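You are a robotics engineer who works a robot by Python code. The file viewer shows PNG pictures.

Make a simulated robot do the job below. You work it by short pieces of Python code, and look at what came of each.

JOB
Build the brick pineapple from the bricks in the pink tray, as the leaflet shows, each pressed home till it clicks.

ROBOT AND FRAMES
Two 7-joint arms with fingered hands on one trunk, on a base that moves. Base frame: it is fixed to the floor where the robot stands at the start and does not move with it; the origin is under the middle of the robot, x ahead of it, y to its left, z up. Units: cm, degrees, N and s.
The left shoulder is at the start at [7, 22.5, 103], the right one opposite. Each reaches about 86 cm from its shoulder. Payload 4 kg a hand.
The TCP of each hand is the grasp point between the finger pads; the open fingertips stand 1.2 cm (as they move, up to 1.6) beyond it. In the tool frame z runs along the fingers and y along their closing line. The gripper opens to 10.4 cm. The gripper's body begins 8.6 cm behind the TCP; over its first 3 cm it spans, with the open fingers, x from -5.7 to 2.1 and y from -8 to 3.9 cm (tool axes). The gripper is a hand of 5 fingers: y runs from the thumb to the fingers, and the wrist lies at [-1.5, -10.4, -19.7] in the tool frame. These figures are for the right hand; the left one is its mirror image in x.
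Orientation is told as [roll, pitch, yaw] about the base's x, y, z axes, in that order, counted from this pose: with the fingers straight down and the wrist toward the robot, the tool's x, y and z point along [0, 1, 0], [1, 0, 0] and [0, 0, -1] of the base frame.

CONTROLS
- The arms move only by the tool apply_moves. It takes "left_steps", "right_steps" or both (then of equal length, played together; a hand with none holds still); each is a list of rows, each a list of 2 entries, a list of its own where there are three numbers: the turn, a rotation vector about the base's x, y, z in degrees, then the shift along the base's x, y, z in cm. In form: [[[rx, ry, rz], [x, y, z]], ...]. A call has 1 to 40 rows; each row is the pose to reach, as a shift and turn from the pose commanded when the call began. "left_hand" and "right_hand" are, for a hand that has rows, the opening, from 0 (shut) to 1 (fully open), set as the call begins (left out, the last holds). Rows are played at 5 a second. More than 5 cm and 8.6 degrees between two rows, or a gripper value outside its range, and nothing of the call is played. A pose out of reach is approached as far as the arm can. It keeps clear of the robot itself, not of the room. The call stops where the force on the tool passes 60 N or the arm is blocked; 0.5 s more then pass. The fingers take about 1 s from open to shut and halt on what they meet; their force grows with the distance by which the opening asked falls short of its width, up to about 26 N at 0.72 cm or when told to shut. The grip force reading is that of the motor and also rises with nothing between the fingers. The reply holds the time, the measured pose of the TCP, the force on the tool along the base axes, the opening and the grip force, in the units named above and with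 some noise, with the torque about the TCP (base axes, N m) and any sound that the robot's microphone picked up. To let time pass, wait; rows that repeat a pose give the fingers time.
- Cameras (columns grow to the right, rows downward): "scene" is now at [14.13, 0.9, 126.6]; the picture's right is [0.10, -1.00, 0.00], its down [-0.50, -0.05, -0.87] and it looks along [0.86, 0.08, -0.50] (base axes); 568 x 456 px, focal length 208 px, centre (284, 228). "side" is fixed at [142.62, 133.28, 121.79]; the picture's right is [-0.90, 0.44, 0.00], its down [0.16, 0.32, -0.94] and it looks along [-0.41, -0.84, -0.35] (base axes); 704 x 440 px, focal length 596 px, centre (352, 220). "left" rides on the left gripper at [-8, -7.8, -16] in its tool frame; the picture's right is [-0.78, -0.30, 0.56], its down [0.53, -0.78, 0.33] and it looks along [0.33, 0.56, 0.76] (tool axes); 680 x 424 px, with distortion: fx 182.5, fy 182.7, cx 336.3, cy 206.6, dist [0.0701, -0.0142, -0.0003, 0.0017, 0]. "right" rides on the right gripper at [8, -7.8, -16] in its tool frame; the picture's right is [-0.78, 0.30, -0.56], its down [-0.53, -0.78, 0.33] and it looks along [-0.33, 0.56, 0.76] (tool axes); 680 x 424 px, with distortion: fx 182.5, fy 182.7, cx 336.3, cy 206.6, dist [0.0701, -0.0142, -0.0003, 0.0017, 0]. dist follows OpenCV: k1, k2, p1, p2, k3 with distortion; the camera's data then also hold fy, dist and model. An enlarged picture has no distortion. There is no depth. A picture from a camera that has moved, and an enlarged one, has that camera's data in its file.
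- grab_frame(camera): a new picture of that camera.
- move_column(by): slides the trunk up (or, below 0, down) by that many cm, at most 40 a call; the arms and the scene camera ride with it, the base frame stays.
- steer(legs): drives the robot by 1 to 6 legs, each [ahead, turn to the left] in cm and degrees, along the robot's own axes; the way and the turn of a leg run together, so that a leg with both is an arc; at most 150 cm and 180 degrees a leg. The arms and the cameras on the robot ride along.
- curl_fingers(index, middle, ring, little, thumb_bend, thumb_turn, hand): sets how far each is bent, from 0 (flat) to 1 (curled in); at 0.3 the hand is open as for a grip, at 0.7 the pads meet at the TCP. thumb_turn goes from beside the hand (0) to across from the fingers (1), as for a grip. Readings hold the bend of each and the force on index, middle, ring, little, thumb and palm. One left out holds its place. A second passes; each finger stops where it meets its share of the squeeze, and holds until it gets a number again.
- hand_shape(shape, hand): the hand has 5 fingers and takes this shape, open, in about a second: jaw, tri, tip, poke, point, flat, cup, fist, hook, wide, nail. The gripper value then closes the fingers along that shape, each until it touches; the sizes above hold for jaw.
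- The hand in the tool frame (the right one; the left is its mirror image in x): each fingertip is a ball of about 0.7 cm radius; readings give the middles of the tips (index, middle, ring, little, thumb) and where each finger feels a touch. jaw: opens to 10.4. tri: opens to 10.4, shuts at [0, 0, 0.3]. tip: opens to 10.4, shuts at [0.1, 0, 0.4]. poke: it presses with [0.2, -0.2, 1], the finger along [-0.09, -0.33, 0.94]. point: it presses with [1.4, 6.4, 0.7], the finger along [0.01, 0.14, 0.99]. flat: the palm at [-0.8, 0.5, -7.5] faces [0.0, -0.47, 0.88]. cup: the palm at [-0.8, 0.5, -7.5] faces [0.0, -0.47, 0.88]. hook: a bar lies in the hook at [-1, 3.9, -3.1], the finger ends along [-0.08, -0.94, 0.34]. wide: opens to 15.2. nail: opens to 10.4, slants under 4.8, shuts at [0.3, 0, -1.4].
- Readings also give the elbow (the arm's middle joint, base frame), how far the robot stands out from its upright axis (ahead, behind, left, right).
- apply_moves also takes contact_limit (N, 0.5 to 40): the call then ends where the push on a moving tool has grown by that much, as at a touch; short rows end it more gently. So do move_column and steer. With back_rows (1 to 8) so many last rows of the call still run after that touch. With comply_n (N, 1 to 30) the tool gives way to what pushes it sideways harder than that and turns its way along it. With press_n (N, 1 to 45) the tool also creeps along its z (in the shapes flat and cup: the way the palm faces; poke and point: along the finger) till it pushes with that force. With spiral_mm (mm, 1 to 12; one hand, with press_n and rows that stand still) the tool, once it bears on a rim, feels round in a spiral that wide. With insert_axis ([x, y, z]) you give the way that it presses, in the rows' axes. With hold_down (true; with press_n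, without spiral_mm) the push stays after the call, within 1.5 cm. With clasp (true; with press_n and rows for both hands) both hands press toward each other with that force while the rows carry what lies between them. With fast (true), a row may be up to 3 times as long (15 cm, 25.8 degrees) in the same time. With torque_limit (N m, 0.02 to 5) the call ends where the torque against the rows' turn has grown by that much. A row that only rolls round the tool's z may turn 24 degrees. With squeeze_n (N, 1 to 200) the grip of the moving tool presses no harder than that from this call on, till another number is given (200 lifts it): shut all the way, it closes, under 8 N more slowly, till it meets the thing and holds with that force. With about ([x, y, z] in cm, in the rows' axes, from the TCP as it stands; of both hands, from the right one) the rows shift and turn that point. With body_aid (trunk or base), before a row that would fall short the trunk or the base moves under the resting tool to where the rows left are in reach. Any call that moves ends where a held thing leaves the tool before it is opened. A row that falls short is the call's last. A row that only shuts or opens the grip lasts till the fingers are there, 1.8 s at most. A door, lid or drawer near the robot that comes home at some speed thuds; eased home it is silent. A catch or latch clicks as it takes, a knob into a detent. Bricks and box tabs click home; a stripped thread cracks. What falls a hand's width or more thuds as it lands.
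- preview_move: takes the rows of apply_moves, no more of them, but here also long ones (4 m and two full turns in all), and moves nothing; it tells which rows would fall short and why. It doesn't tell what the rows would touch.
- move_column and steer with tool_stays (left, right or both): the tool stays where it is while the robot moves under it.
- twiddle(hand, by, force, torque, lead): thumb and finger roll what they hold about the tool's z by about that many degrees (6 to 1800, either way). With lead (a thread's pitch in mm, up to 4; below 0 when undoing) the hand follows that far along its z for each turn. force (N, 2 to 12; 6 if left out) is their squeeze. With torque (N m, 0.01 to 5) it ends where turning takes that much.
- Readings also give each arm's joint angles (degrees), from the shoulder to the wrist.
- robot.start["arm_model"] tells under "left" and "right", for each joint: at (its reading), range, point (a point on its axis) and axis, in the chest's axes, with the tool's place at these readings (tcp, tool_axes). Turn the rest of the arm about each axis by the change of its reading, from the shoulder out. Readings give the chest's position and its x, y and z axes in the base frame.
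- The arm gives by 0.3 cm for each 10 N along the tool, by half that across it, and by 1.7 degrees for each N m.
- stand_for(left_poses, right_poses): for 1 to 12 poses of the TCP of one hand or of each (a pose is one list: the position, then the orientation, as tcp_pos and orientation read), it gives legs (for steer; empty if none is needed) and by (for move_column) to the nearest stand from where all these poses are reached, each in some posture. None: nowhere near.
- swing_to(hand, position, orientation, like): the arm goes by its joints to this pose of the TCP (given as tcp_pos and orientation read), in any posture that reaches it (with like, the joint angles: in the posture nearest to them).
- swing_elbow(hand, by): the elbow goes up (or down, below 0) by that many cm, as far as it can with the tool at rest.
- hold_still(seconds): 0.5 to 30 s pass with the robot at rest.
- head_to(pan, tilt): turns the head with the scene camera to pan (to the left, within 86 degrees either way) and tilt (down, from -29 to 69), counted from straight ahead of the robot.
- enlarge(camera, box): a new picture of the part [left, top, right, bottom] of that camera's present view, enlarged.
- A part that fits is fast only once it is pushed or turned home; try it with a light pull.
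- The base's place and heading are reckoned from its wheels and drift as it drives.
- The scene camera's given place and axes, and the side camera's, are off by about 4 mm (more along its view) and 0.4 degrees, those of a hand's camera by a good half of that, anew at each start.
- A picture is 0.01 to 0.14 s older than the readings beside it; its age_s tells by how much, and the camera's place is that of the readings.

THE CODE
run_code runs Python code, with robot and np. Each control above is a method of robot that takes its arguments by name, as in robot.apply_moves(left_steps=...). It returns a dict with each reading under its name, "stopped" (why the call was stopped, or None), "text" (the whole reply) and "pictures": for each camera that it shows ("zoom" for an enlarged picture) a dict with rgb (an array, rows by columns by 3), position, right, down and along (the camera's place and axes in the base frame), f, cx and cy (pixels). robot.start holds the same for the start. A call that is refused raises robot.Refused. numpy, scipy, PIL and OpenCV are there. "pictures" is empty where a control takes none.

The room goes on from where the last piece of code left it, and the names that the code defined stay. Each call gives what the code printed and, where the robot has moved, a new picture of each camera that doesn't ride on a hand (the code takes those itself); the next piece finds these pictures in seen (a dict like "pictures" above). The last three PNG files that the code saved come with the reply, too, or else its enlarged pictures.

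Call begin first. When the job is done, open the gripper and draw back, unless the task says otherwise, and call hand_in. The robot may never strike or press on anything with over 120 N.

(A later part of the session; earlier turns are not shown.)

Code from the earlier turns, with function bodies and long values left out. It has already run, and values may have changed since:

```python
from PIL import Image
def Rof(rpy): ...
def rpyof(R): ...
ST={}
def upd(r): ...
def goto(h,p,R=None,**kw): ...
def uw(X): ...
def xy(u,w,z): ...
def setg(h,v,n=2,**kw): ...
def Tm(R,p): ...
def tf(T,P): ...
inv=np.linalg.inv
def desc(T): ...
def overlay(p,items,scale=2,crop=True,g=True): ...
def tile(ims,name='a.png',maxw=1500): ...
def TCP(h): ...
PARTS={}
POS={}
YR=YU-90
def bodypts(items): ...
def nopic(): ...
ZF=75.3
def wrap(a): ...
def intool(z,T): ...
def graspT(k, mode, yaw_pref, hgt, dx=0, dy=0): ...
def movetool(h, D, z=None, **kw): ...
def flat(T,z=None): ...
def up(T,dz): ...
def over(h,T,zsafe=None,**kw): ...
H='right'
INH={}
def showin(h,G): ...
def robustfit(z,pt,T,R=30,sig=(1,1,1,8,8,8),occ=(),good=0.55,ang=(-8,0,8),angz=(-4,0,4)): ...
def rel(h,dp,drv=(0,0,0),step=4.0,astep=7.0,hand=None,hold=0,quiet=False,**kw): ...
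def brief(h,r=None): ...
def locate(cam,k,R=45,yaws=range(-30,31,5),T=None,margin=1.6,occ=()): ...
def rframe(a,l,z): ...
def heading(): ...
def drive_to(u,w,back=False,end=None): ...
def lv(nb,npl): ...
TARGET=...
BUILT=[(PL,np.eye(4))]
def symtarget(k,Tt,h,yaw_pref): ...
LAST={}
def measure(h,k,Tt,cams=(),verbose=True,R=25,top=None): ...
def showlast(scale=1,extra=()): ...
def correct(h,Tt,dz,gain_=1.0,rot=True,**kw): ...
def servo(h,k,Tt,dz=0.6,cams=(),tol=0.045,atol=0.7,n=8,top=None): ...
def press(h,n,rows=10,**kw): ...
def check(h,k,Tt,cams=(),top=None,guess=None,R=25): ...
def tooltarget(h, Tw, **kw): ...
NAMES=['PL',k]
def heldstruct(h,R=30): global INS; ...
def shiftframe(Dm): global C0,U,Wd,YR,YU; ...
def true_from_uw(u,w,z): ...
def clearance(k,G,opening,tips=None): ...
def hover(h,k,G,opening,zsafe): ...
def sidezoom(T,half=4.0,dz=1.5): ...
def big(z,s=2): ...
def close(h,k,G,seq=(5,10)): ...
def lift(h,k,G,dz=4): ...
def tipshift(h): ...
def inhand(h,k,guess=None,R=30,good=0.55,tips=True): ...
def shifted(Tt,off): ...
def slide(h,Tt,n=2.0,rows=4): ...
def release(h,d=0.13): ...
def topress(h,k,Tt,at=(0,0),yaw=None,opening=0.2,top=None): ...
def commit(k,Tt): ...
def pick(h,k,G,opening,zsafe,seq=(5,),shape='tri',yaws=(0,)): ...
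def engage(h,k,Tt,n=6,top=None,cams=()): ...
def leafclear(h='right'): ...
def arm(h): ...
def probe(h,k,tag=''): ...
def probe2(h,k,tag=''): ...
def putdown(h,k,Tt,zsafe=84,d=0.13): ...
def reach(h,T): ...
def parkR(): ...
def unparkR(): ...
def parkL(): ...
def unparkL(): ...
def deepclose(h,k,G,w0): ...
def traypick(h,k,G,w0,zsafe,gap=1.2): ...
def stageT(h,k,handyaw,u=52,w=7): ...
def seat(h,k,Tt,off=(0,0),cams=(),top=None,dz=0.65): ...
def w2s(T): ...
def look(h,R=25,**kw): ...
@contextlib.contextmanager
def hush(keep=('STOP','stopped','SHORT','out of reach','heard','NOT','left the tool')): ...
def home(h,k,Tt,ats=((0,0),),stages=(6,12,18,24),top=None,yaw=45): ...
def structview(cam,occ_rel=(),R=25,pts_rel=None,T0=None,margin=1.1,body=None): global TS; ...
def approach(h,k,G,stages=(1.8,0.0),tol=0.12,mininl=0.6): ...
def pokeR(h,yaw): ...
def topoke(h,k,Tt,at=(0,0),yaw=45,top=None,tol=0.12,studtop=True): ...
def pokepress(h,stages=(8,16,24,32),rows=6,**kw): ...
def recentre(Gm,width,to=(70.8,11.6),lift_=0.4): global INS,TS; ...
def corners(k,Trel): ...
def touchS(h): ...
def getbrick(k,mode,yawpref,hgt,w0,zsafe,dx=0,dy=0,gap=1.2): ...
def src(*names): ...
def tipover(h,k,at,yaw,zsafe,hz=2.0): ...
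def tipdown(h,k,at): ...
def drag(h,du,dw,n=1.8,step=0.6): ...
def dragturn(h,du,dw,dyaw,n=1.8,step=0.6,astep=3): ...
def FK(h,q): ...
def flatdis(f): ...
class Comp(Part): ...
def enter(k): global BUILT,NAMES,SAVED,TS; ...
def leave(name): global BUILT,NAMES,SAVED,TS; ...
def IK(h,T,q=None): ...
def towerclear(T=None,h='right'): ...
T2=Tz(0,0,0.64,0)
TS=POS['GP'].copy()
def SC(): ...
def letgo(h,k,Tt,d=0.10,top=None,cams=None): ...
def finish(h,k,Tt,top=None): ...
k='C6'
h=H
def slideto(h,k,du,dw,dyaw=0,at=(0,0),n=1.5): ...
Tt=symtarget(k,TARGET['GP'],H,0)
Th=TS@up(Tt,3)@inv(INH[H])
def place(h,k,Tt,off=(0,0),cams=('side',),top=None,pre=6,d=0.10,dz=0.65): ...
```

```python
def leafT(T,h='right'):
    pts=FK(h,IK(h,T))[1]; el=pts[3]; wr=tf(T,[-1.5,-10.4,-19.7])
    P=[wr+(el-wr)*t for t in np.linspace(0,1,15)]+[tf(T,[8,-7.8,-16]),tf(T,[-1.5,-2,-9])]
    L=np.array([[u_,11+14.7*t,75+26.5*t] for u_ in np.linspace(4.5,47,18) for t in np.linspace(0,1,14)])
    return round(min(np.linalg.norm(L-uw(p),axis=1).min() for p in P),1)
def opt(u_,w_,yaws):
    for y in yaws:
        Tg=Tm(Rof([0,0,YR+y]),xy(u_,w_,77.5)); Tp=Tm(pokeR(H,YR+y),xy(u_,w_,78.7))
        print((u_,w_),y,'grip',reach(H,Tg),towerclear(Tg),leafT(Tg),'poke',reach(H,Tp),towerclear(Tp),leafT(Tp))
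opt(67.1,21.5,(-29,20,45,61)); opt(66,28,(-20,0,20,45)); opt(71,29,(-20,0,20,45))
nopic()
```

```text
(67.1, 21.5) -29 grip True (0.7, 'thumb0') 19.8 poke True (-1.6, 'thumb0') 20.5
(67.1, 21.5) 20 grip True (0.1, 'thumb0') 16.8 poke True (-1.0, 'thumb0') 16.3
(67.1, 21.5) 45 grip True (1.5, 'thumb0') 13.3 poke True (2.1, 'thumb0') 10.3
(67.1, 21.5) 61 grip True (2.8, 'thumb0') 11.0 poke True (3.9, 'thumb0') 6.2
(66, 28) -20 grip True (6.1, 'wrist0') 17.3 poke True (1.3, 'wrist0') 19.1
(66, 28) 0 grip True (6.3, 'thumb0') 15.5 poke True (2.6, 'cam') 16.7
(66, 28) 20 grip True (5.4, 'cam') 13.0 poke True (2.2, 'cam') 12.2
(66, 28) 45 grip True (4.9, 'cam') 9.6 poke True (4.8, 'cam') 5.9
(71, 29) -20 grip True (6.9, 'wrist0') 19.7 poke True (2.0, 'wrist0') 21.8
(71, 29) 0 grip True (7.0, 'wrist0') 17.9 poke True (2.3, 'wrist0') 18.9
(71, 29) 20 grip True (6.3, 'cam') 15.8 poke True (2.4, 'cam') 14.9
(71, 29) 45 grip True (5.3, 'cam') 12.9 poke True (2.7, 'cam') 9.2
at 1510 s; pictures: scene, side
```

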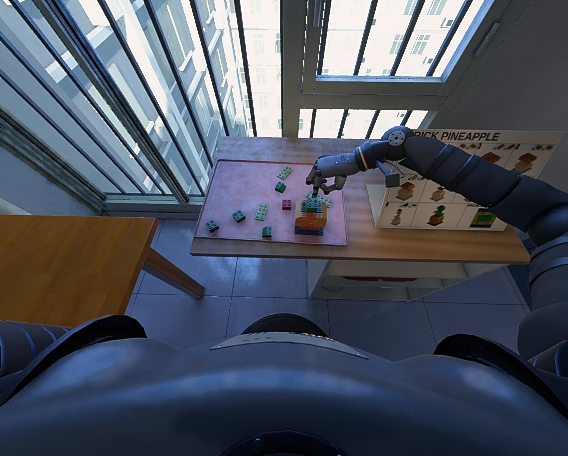

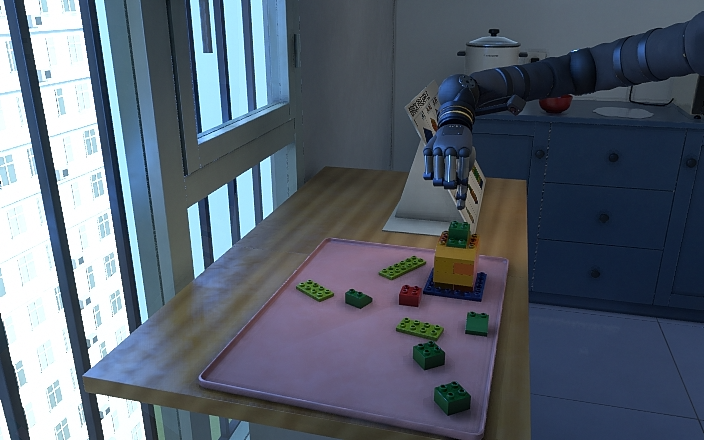

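```python
rel(H,[0,0,3],quiet=True); upd(robot.hand_shape(shape='tri',hand=H))
k='G2'; G=graspT(k,'any',41,1.65); print(reach(H,POS[k]@G),towerclear(POS[k]@G))
G,clean=getbrick(k,'any',41,1.65,3.15,93)
print(tf(inv(INH[H]),np.array(ST['right_fingertips'])[[0,1,4]]))
enter('L6')
Tt=symtarget(k,T2,H,61); Th=TS@up(Tt,3)@inv(INH[H]); print(wrap(rpyof(Th[:3,:3])[2]-YR),reach(H,Th),reach(H,up(Th,-3)),towerclear(up(Th,-3)),towerclear(Th))
over(H,Th,93); arm(H); print(towerclear())
T,inf,z=locate(H,'L6',yaws=(-4,0,4),occ=[(PARTS[k],TCP(H)@INH[H])]); TS=POS['L6'].copy()
E=measure(H,k,Tt)
showlast(2)
```

```text
True (12.5, 'forearm')
[((8.29, 'G1'), [105.3, 9.2]), ((6.71, 'G1'), [103.9, 10.3]), ((6.75, 'G1'), [100.9, 5.4])] yaw 40.53726467045044 True
  shut 8 w 2.84 g 7.8 F [0.4, 0.6, 0.0] ff [3.7, 3.3, 6.8] shift 0.05
 tool in brick [ 0.01 -0.09  1.5 ] turn [1.   0.71 0.36]
clean True 2.77
[[-2.15 -0.86  1.16]
 [-2.09  0.78  1.17]
 [ 2.08 -0.03  1.15]]
61.35014625768139 True True (2.7, 'thumb0') (3.8, 'thumb0')
right tcp [67.32 21.36 80.42] yaw 61.4 q [66.3, 36.6, -82.7, 83.6, 82.9, -44.4, -19.6] elbow [ 36.11  -4.67 105.64] leaf 12.1
(3.7, 'thumb0')
 located L6 [66.92 21.29 75.51] -119.2 0.87
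 err [-0.41 -0.12  2.85  1.81  0.44  1.26]  r:0.84/0.84
at 1531 s; pictures: scene, side, a.png
```

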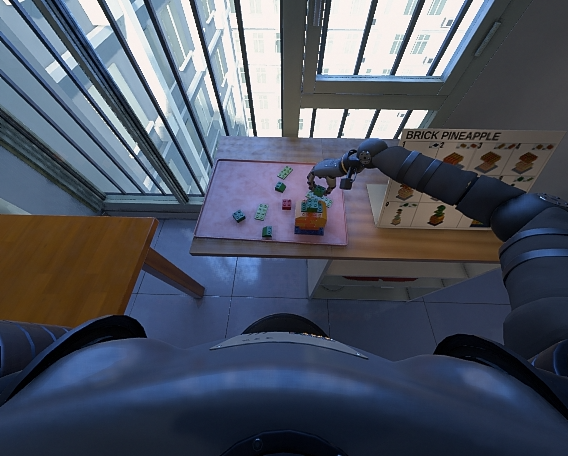

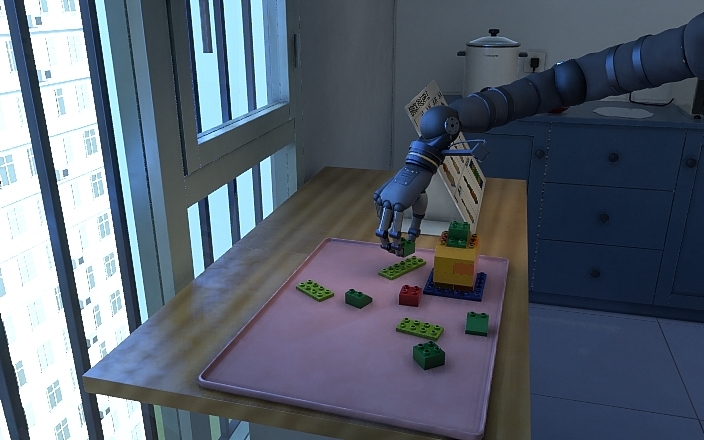

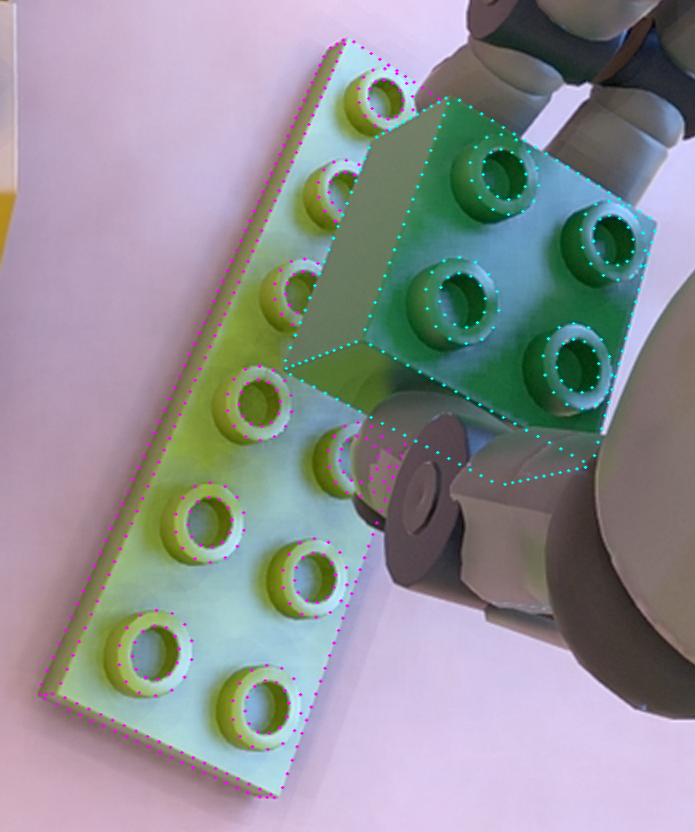

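```python
place(H,k,Tt,cams=())
print(towerclear())
showlast(2)
```

```text
engaged [-0.   -0.01  0.34 -0.19 -0.12 -0.09]
 released [-0.04  0.02  0.22 -0.55 -0.35 -0.08] model [66.66 21.36 75.57]
(4.5, 'thumb')
at 1544 s; pictures: scene, side, a.png
```

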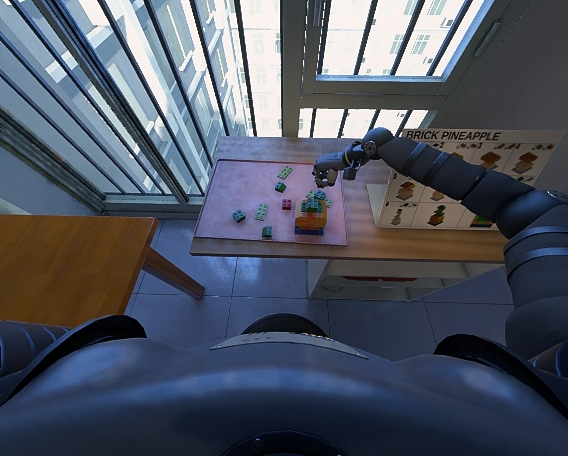

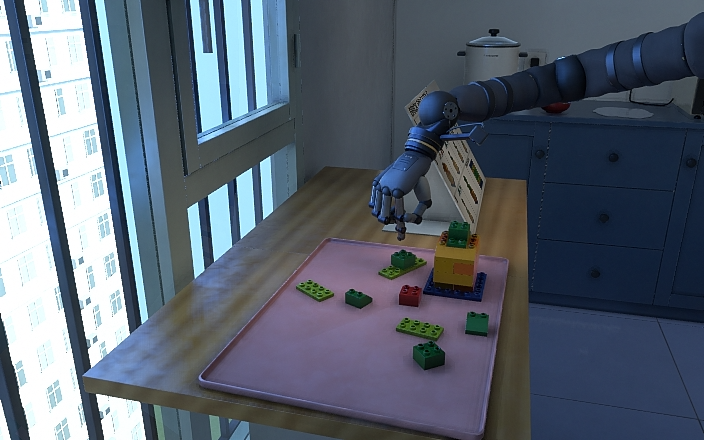

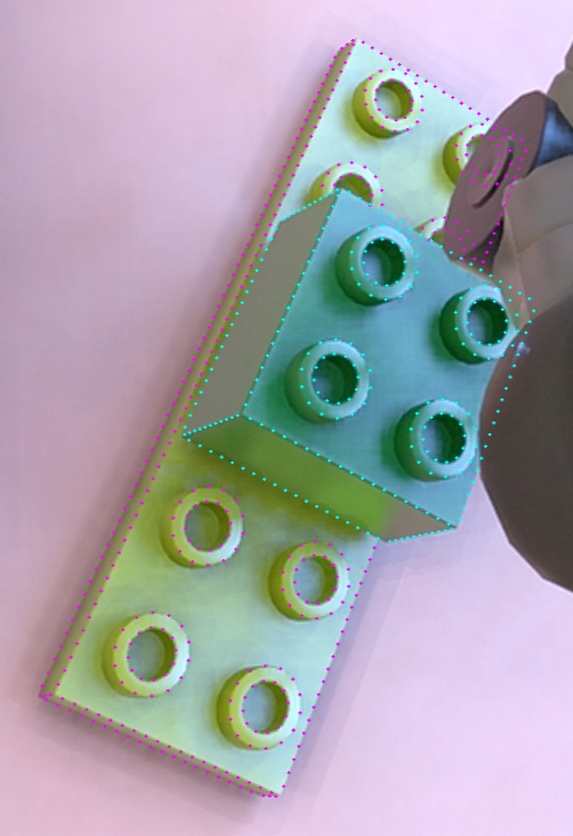

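```python
for y in (48,52,56):
    Tp=Tm(pokeR(H,YR+y),xy(66.66,21.36,78.7)); print(y,towerclear(Tp),leafT(Tp),towerclear(up(Tp,3)),leafT(up(Tp,3)))
ck=home(H,k,Tt,stages=(6,12,18,24),yaw=52); arm(H); print(towerclear())
showlast(2)
```

```text
48 (2.7, 'thumb0') 9.3 (3.3, 'thumb') 10.6
52 (3.2, 'thumb0') 8.3 (3.7, 'thumb') 9.5
56 (3.7, 'thumb0') 7.2 (4.1, 'thumb') 8.4
  press 6 Fuw [ 0.79 -0.15  5.7 ] tip [0.23, 0.02, 0.32] at [66.65 21.43 78.76] []
  press 12 Fuw [0.05 0.22 9.6 ] tip [0.23, 0.02, 0.32] at [66.7  21.36 78.51] ['heard: click']
 pressed True [-0.05  0.02 -0.06 -0.23  0.15  0.07]
NOT HOME
right tcp [66.35 21.42 81.73] yaw 51.0 q [54.7, 45.4, -73.4, 89.9, 90.3, -26.7, -23.3] elbow [ 31.88  -9.68 102.41] leaf 9.1
(4.0, 'thumb')
at 1553 s; pictures: scene, side, a.png
```

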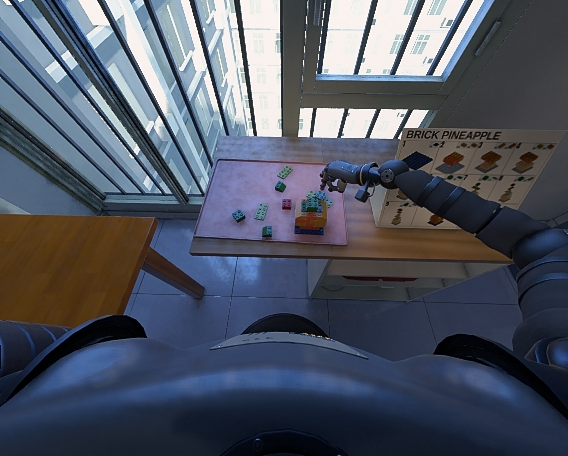

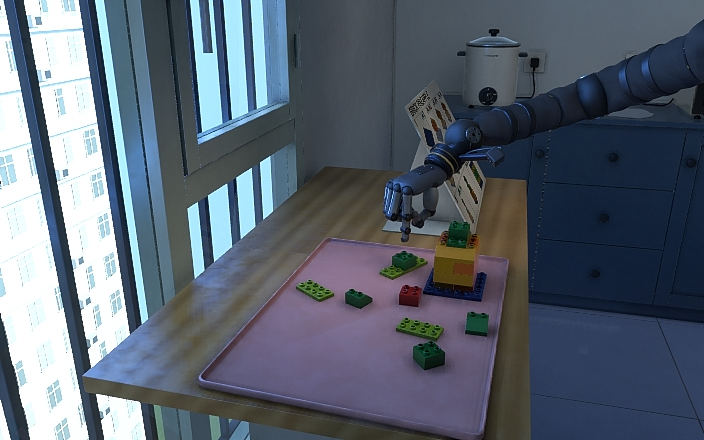

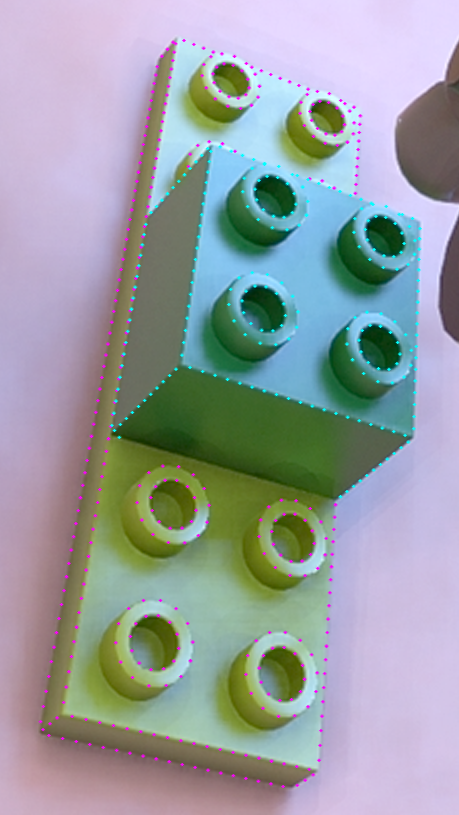

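```python
commit(k,Tt); leave('C7'); k='C7'
G=graspT(k,'ends',61,0.64+1.85)
goto(H,(up(POS[k]@G,6))[:3,3],(POS[k]@G)[:3,:3],quiet=True); print(towerclear())
G,clean=getbrick(k,'ends',61,0.64+1.85,3.15,83)
print(tf(inv(INH[H]),np.array(ST['right_fingertips'])[[0,1,4]]),towerclear())
Tt=symtarget(k,TARGET['L6'],H,90); Th=TS@up(Tt,3)@inv(INH[H]); print(wrap(rpyof(Th[:3,:3])[2]-YR),reach(H,Th),reach(H,up(Th,-3)),Th[2,3])
nopic()
```

```text
model at [66.59 21.19 75.45] -30.3 ['L6', 'G2']
(4.8, 'thumb')
[((4.99, 'model'), [69.5, 21.9]), ((6.5, 'model'), [68.6, 23.4]), ((3.21, 'model'), [64.1, 19.7])] yaw 59.70698170718396 True
  shut 8 w 2.82 g 8.5 F [0.2, 0.0, 0.6] ff [4.1, 3.1, 7.2] shift -0.15
 tool in brick [-0.2   0.03  2.51] turn [-0.39 -0.5  -0.7 ]
clean True 2.76
[[-2.18 -0.8   2.11]
 [-2.21  0.94  2.19]
 [ 2.09  0.05  2.21]] (4.1, 'thumb')
88.73583476612453 True True 91.83593787172396
at 1566 s; pictures: scene, side
```

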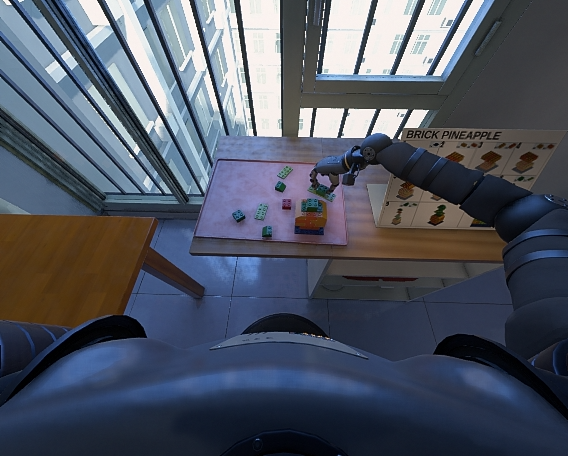

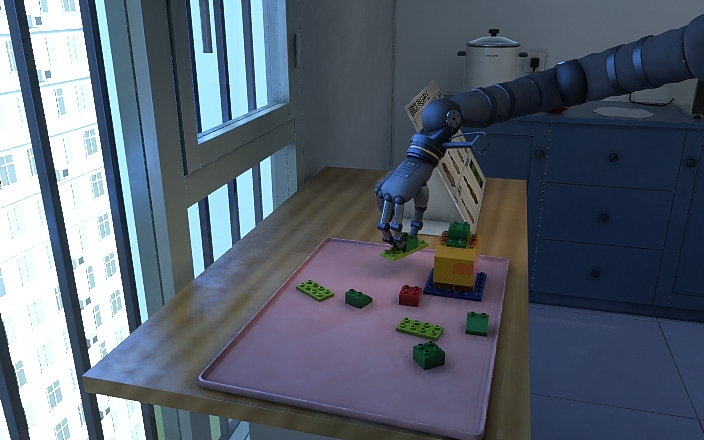

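```python
over(H,Th,92.5); arm(H)
E=measure(H,k,Tt,('side',))
showlast(1)
```

```text
right tcp [70.74 11.55 91.88] yaw 89.1 q [74.2, 39.7, -77.0, 101.1, 97.8, -63.5, -32.8] elbow [ 34.63  -4.68 109.54] leaf 20.6
 err [ 0.06 -0.13  3.05 -0.12 -0.48 -0.27] hand only [ 0.06 -0.13  3.04 -0.11 -0.48 -0.29] r:0.69/0.76 side:0.75 joint:0.74
at 1569 s; pictures: scene, side, a.png
```

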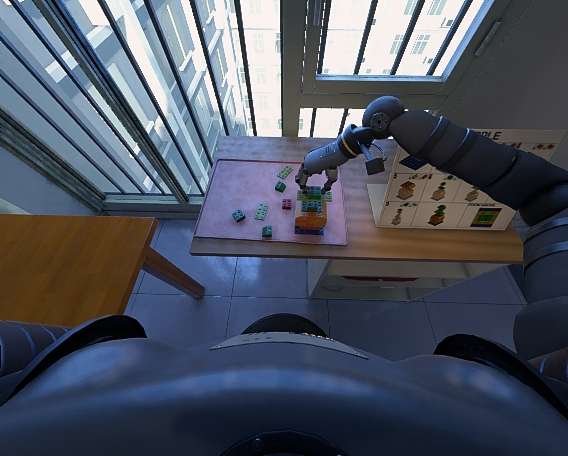

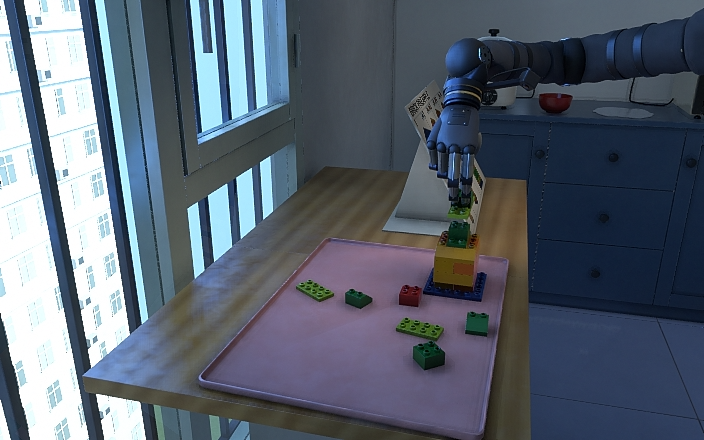

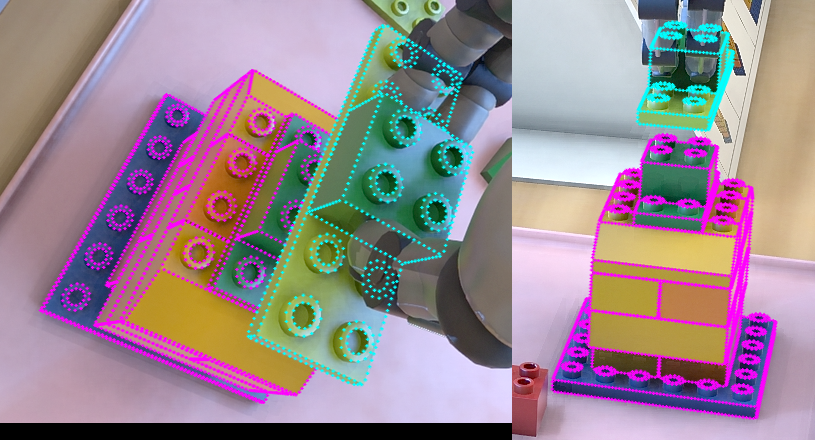

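```python
place(H,k,Tt,cams=('side',),pre=6); showlast()
```

```text
engaged [-0.01  0.    0.34 -0.62  0.03  0.01]
 released [-0.01  0.    0.31 -1.41 -0.13  0.05] model [70.47 11.5  75.48]
at 1580 s; pictures: scene, side, a.png
```

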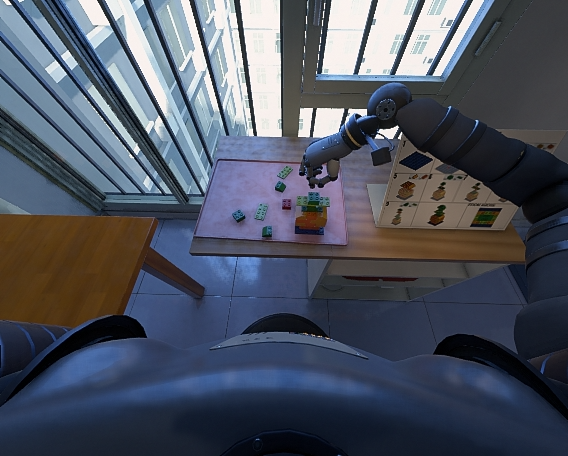

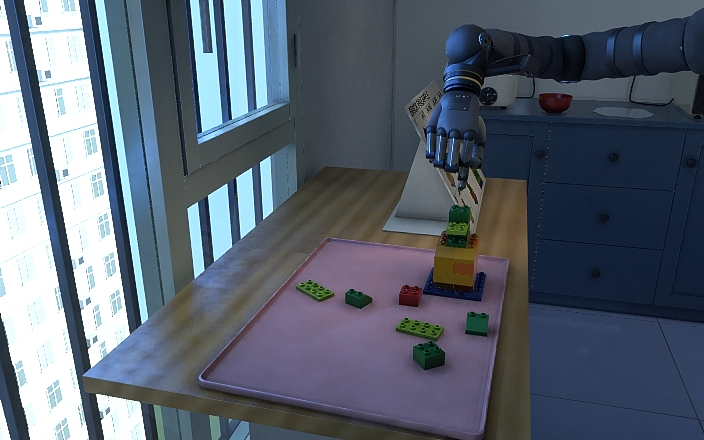

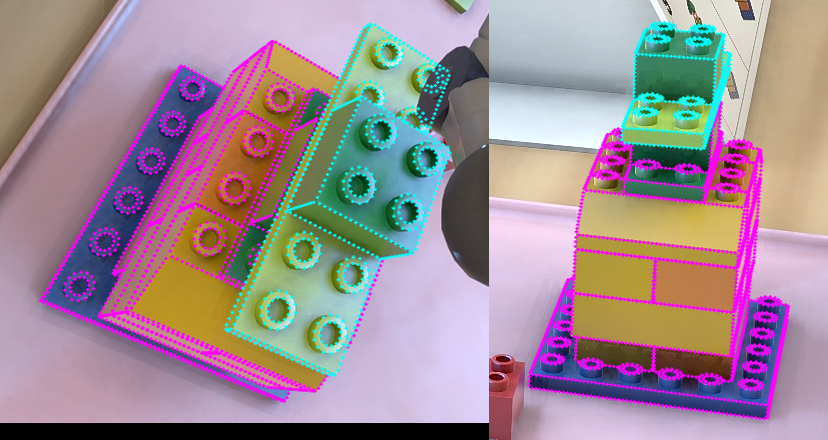

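```python
ck=home(H,k,Tt,stages=(5,11,16,22),yaw=90)
showlast(); Image.fromarray(big(LAST['zs'][-1],1)).save('b.png')
```

```text
press 5 Fuw [-0.48  0.67  4.7 ] tip [0.23, -0.12, 0.28] at [70.21 11.68 89.84] []
  press 11 Fuw [2.   0.67 8.3 ] tip [0.19, 0.13, 0.29] at [70.57 11.51 89.53] []
  press 16 Fuw [ 0.08 -1.77 14.5 ] tip [0.15, -0.08, 0.29] at [70.36 11.53 89.42] ['heard: click']
 pressed True [-0.    0.01  0.   -0.05 -0.25 -0.03]
model at [70.37 11.45 75.61] -0.3 ['PL', 'O4c', 'Y4c', 'O4b', 'Y4b', 'Y4a', 'Y3b', 'O3a', 'Y3a', 'O3b', 'O4a', 'YSb', 'YSa', 'C6', 'C7']
at 1589 s; pictures: scene, side, a.png, b.png
```

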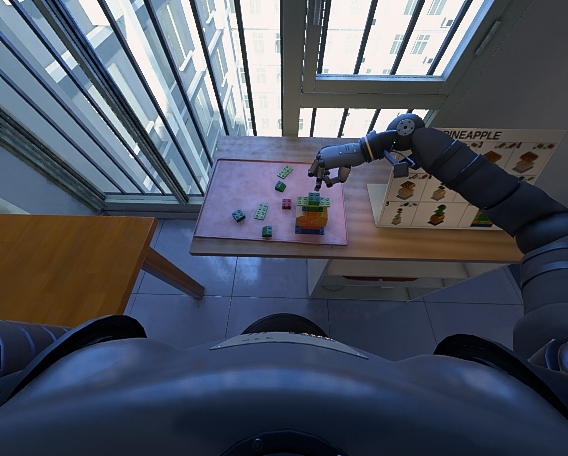

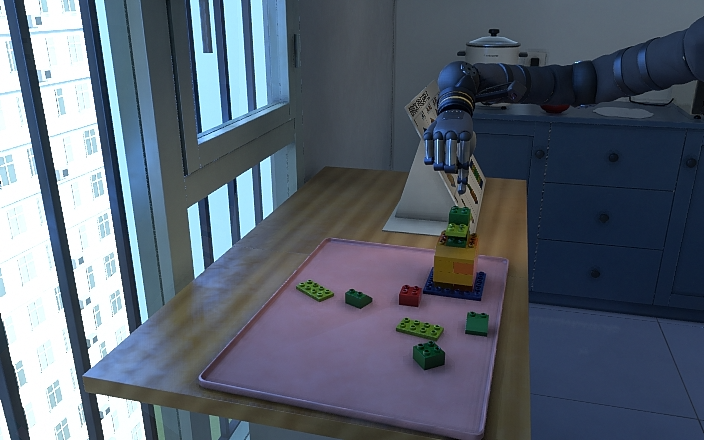

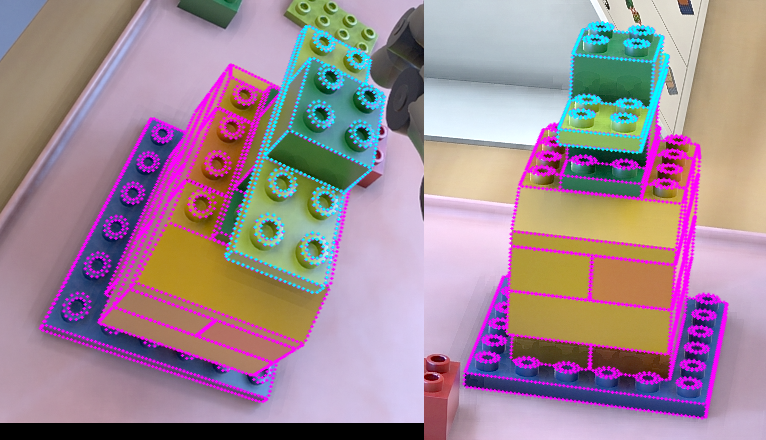

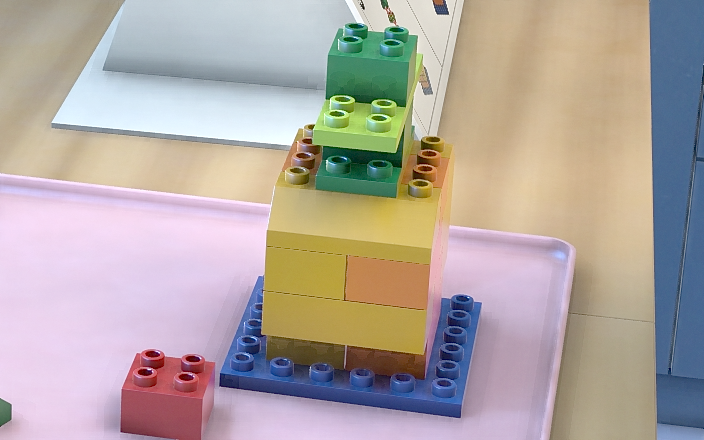

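```python
def optall():
    opt(79.9,33.8,(-20,0,20,45)); opt(81.1,25.6,(-22,0)); opt(84.3,6.4,(2,)); opt(87.1,14.5,(-10,20,80)); opt(94.4,11.9,(41,)); opt(90,22,(-10,0,20,45)); opt(92,13,(-10,0,20,45))
print('now'); opt(79.9,33.8,(-20,0,20,45)); opt(81.1,25.6,(-22,0))
BUILT.append((PARTS['C6'],TARGET['L_8'])); print('after 8'); optall(); BUILT.pop()
nopic()
```

```text
now
(79.9, 33.8) -20 grip True (5.9, 'forearm') 28.6 poke True (0.4, 'forearm') 27.1
(79.9, 33.8) 0 grip True (5.7, 'forearm') 24.2 poke True (-0.2, 'forearm') 22.9
(79.9, 33.8) 20 grip True (6.3, 'forearm') 21.6 poke True (0.6, 'forearm') 18.8
(79.9, 33.8) 45 grip True (6.9, 'forearm') 20.3 poke True (4.0, 'forearm') 14.9
(81.1, 25.6) -22 grip True (3.8, 'forearm') 25.5 poke True (2.4, 'forearm') 28.0
(81.1, 25.6) 0 grip True (3.6, 'forearm') 23.0 poke True (-0.3, 'wrist0') 24.7
after 8
(79.9, 33.8) -20 grip True (4.0, 'forearm') 28.6 poke True (-1.3, 'forearm') 27.1
(79.9, 33.8) 0 grip True (2.8, 'forearm') 24.2 poke True (-2.7, 'forearm') 22.9
(79.9, 33.8) 20 grip True (3.3, 'forearm') 21.6 poke True (-1.9, 'forearm') 18.8
(79.9, 33.8) 45 grip True (4.4, 'forearm') 20.3 poke True (3.5, 'cam') 14.9
(81.1, 25.6) -22 grip True (1.5, 'forearm') 25.5 poke True (2.0, 'forearm') 28.0
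(81.1, 25.6) 0 grip True (1.4, 'forearm') 23.0 poke True (-1.6, 'forearm') 24.7
(84.3, 6.4) 2 grip True (4.0, 'ring') 25.1 poke True (4.1, 'ring') 32.4
(87.1, 14.5) -10 grip True (5.1, 'forearm') 26.1 poke True (6.0, 'palm') 30.6
(87.1, 14.5) 20 grip True (3.1, 'forearm') 23.8 poke True (3.0, 'wrist0') 27.0
(87.1, 14.5) 80 grip True (1.4, 'forearm') 21.6 poke True (-3.0, 'wrist') 18.7
(94.4, 11.9) 41 grip True (4.2, 'forearm') 24.8 poke True (5.1, 'forearm') 26.0
(90, 22) -10 grip True (4.2, 'forearm') 29.0 poke True (6.8, 'forearm') 30.7
(90, 22) 0 grip True (3.2, 'forearm') 27.5 poke True (5.1, 'forearm') 28.9
(90, 22) 20 grip True (2.3, 'forearm') 25.4 poke True (1.0, 'forearm') 25.8
(90, 22) 45 grip True (2.5, 'forearm') 24.1 poke True (-2.5, 'forearm') 21.8
(92, 13) -10 grip True (7.2, 'forearm') 29.1 poke True (11.0, 'palm') 33.1
(92, 13) 0 grip True (6.4, 'forearm') 27.6 poke True (10.2, 'palm') 31.2
(92, 13) 20 grip True (4.9, 'forearm') 25.3 poke True (7.9, 'wrist0') 28.2
(92, 13) 45 grip True (3.0, 'forearm') 23.9 poke True (2.3, 'forearm') 24.7
at 1589 s; pictures: scene, side
```

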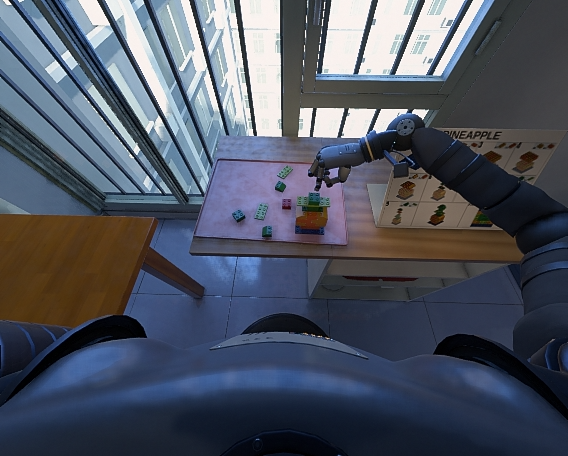

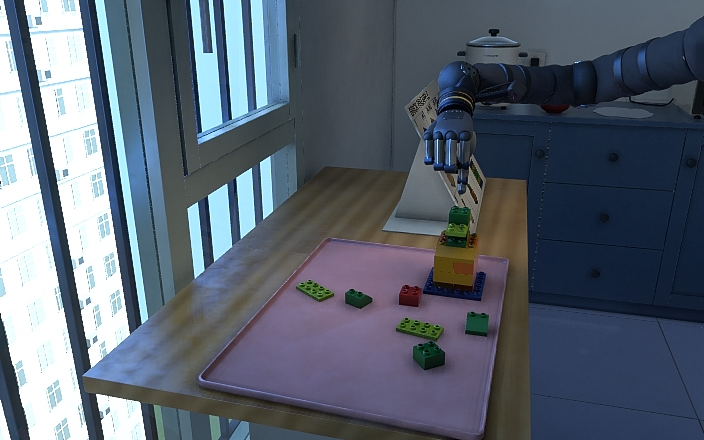

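```python
rel(H,[0,0,3],quiet=True); upd(robot.hand_shape(shape='tri',hand=H))
k='GSa'; G=graspT(k,'ends',-22,1.5,dy=-0.3); print(reach(H,POS[k]@G),towerclear(POS[k]@G),towerclear(up(POS[k]@G,4.5)))
print([(y,reach(H,Tm(Rof([0,0,YR+y]),xy(100.5,8,77)))) for y in (-10,0,10,20,30)])
setg(H,4.35/10.4,n=1); over(H,up(POS[k]@G,7),96); arm(H); print(towerclear(),towerclear(POS[k]@G))
T,inf,z=locate(H,k,yaws=(-6,0,6)); tile([overlay(z,[(PARTS[k],T)])])
```

```text
True (3.3, 'forearm') (7.2, 'forearm')
[(-10, False), (0, False), (10, True), (20, True), (30, True)]
right tcp [81.26 25.52 83.73] yaw -21.9 q [72.3, 0.4, -87.3, 66.5, 35.4, -85.2, 91.9] elbow [ 55.92   0.93 106.61] leaf 25.6
(8.5, 'wrist0') (4.5, 'forearm')
 located GSa [80.95 25.57 75.52] 157.3 0.97
at 1598 s; pictures: scene, side, a.png
```

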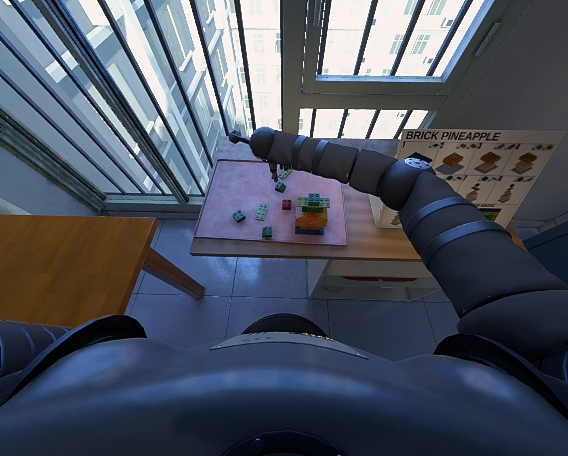

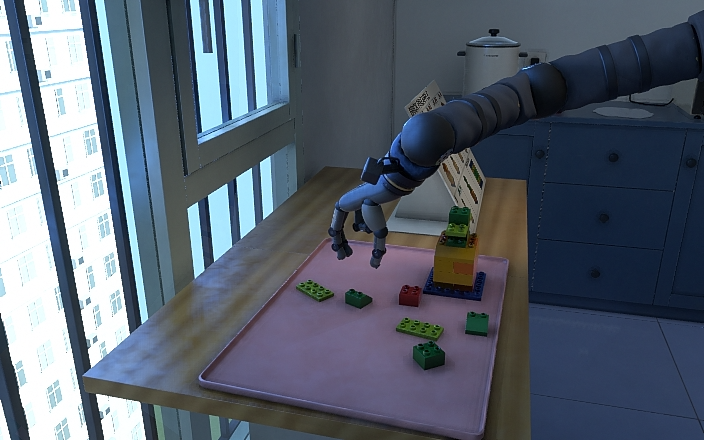

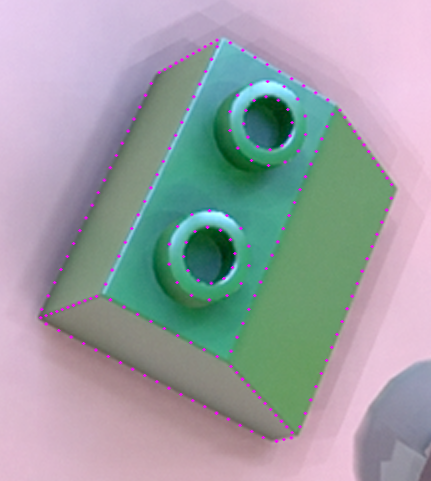

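```python
G,clean=getbrick(k,'ends',-22,1.5,3.15,82,dy=-0.3); print(towerclear())
Ts=stageT(H,k,20,u=100,w=8.3); Ts[2,3]=ZF
with hush(): T,inf,z=putdown(H,k,Ts,zsafe=84)
print(uw(T[:3,3]),wrap(desc(T)[5]-YR),inf['inl'],towerclear())
k='G1'; G,clean=getbrick(k,'any',41,1.7,3.15,82); print(towerclear())
print(tf(inv(INH[H]),np.array(ST['right_fingertips'])[[0,1,4]]))
enter('L2')
Tt=symtarget(k,T2,H,-10); Th=TS@up(Tt,3)@inv(INH[H]); print(wrap(rpyof(Th[:3,:3])[2]-YR),reach(H,Th),reach(H,up(Th,-3)),towerclear(up(Th,-3)),towerclear(Th))
over(H,Th,82); arm(H); print(towerclear())
T,inf,z=locate(H,'L2',yaws=(-8,-4,0,4,8),occ=[(PARTS[k],TCP(H)@INH[H])]); TS=POS['L2'].copy()
E=measure(H,k,Tt)
showlast(2)
```

```text
[((0.99, 'L1'), [80.9, 28.7]), ((1.69, 'L1'), [79.3, 28.0]), ((3.74, 'RED'), [82.3, 23.0])] yaw -22.749197553385898 True
  shut 8 w 2.65 g 8.4 F [0.3, 0.1, 0.1] ff [5.3, 2.6, 7.9] shift -0.14
 tool in brick [-0.15 -0.32  1.51] turn [-1.36  1.19 -2.56]
clean True 2.54
(6.9, 'wrist0')
[100.02   8.26  75.53] -156.37209475270936 0.86 (11.8, 'forearm')
[((3.09, 'GSa'), [97.0, 13.5]), ((4.8, 'GSa'), [95.7, 14.6]), ((3.17, 'L2'), [92.6, 9.7])] yaw 40.82429206374434 True
  shut 8 w 2.88 g 7.9 F [0.0, -0.2, 0.3] ff [3.5, 3.1, 6.4] shift -0.02
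 tool in brick [-0.02  0.03  1.63] turn [-0.18  0.89 -0.91]
clean True 2.77
(8.7, 'forearm')
[[-2.19 -0.85  1.29]
 [-2.18  0.99  1.21]
 [ 2.16  0.11  1.25]]
-10.679141097400247 True True (6.3, 'palm') (6.3, 'palm')
right tcp [86.91 14.45 80.51] yaw -10.5 q [60.7, -1.0, -85.6, 84.3, 22.2, -93.9, 92.5] elbow [ 56.65  -1.29 100.3 ] leaf 25.0
(6.3, 'palm')
 located L2 [87.02 14.71 75.45] 169.7 0.91
 err [ 0.15  0.07  2.93  1.39  1.32 -0.66]  r:0.9/0.84
at 1634 s; pictures: scene, side, a.png
```

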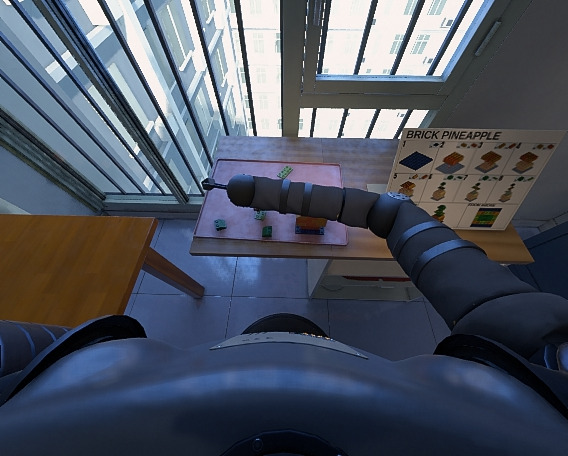

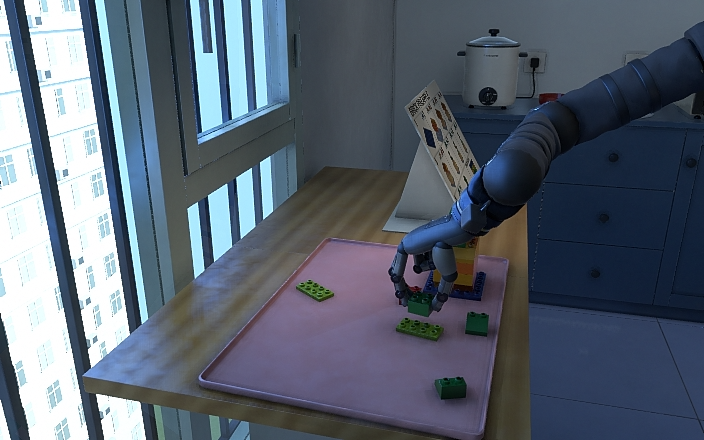

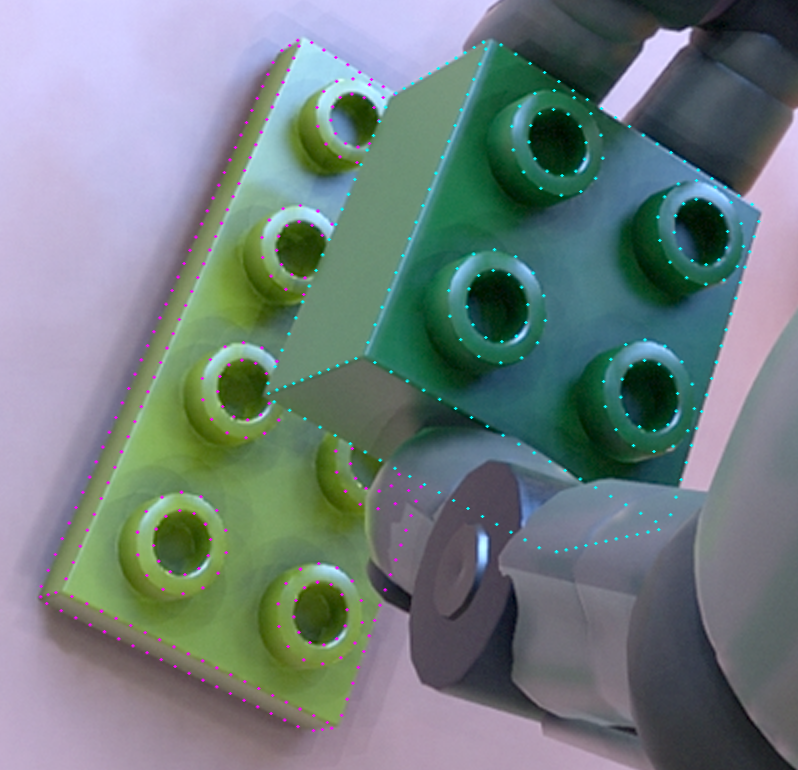

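```python
place(H,k,Tt,cams=())
print(towerclear())
showlast(2)
```

```text
engaged [-0.    0.    0.37 -0.55  0.12 -0.01]
 released [-0.02  0.01  0.26 -0.17 -0.01  0.13] model [86.97 14.55 75.48]
(6.5, 'palm')
at 1648 s; pictures: scene, side, a.png
```

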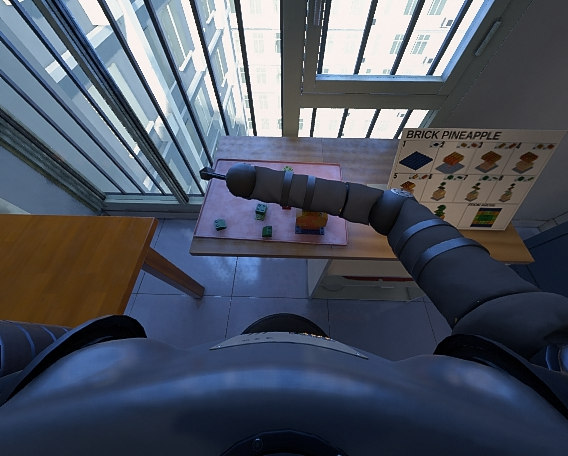

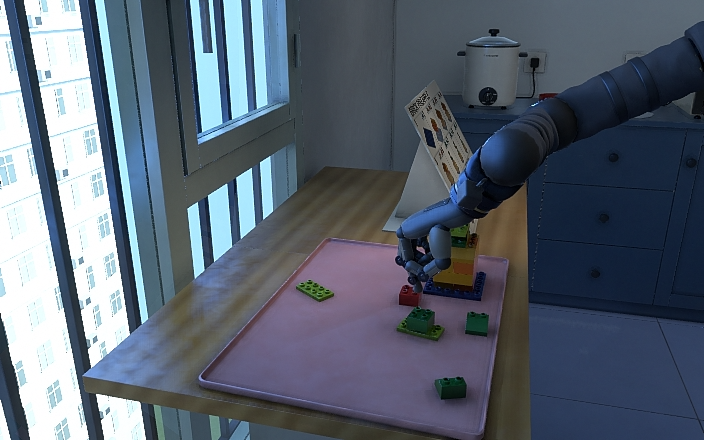

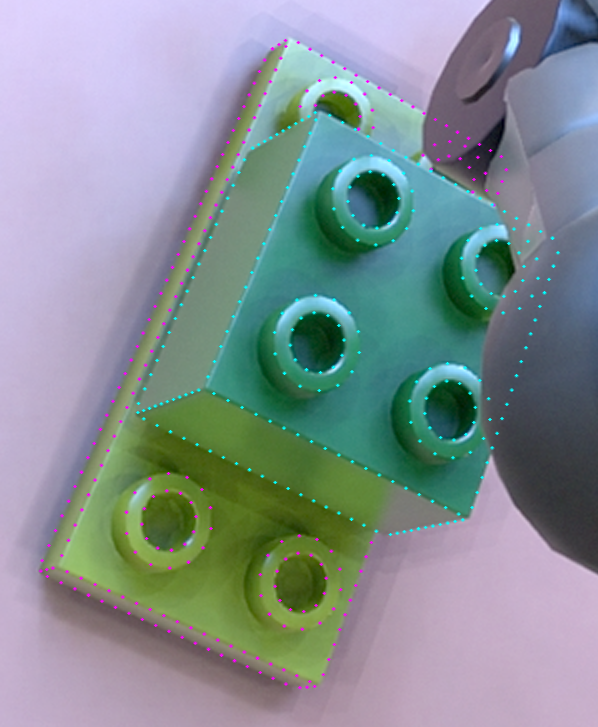

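```python
ck=home(H,k,Tt,stages=(6,12,18,24),yaw=-10); print(towerclear())
assert ck and LAST['E'][2]<0.05
if k not in NAMES: commit(k,Tt)
im1=big(LAST['zs'][0],1)
leave('C8'); k='C8'
G=graspT(k,'ends',-10,0.64+1.85)
goto(H,(up(POS[k]@G,6))[:3,3],(POS[k]@G)[:3,:3],quiet=True); print(towerclear())
G,clean=getbrick(k,'ends',-10,0.64+1.85,3.15,83)
print(tf(inv(INH[H]),np.array(ST['right_fingertips'])[[0,1,4]]),towerclear())
Tt=symtarget(k,TARGET['L_8'],H,0); Th=TS@up(Tt,3)@inv(INH[H]); print(wrap(rpyof(Th[:3,:3])[2]-YR),reach(H,Th),reach(H,up(Th,-3)),Th[2,3])
assert clean
over(H,Th,95); arm(H)
E=measure(H,k,Tt,('side',))
showlast(1); Image.fromarray(im1).save('b.png')
```

```text
press 6 Fuw [-1.18 -0.31  5.5 ] tip [0.2, -0.01, 0.32] at [87.19 14.2  78.86] []
  press 12 Fuw [-2.55 -0.86 11.3 ] tip [0.2, -0.01, 0.32] at [87.03 14.34 78.59] ['heard: click']
 pressed True [ 0.03 -0.01  0.06  0.02 -0.13 -0.07]
NOT HOME
(5.9, 'palm')
Traceback (most recent call last):
  File "code159", line 2, in <module>
    assert ck and LAST['E'][2]<0.05
           ^^^^^^^^^^^^^^^^^^^^^^^^
AssertionError
at 1657 s; pictures: scene, side, 2738_zoom.png, 2740_zoom.png, 2746_zoom.png
```

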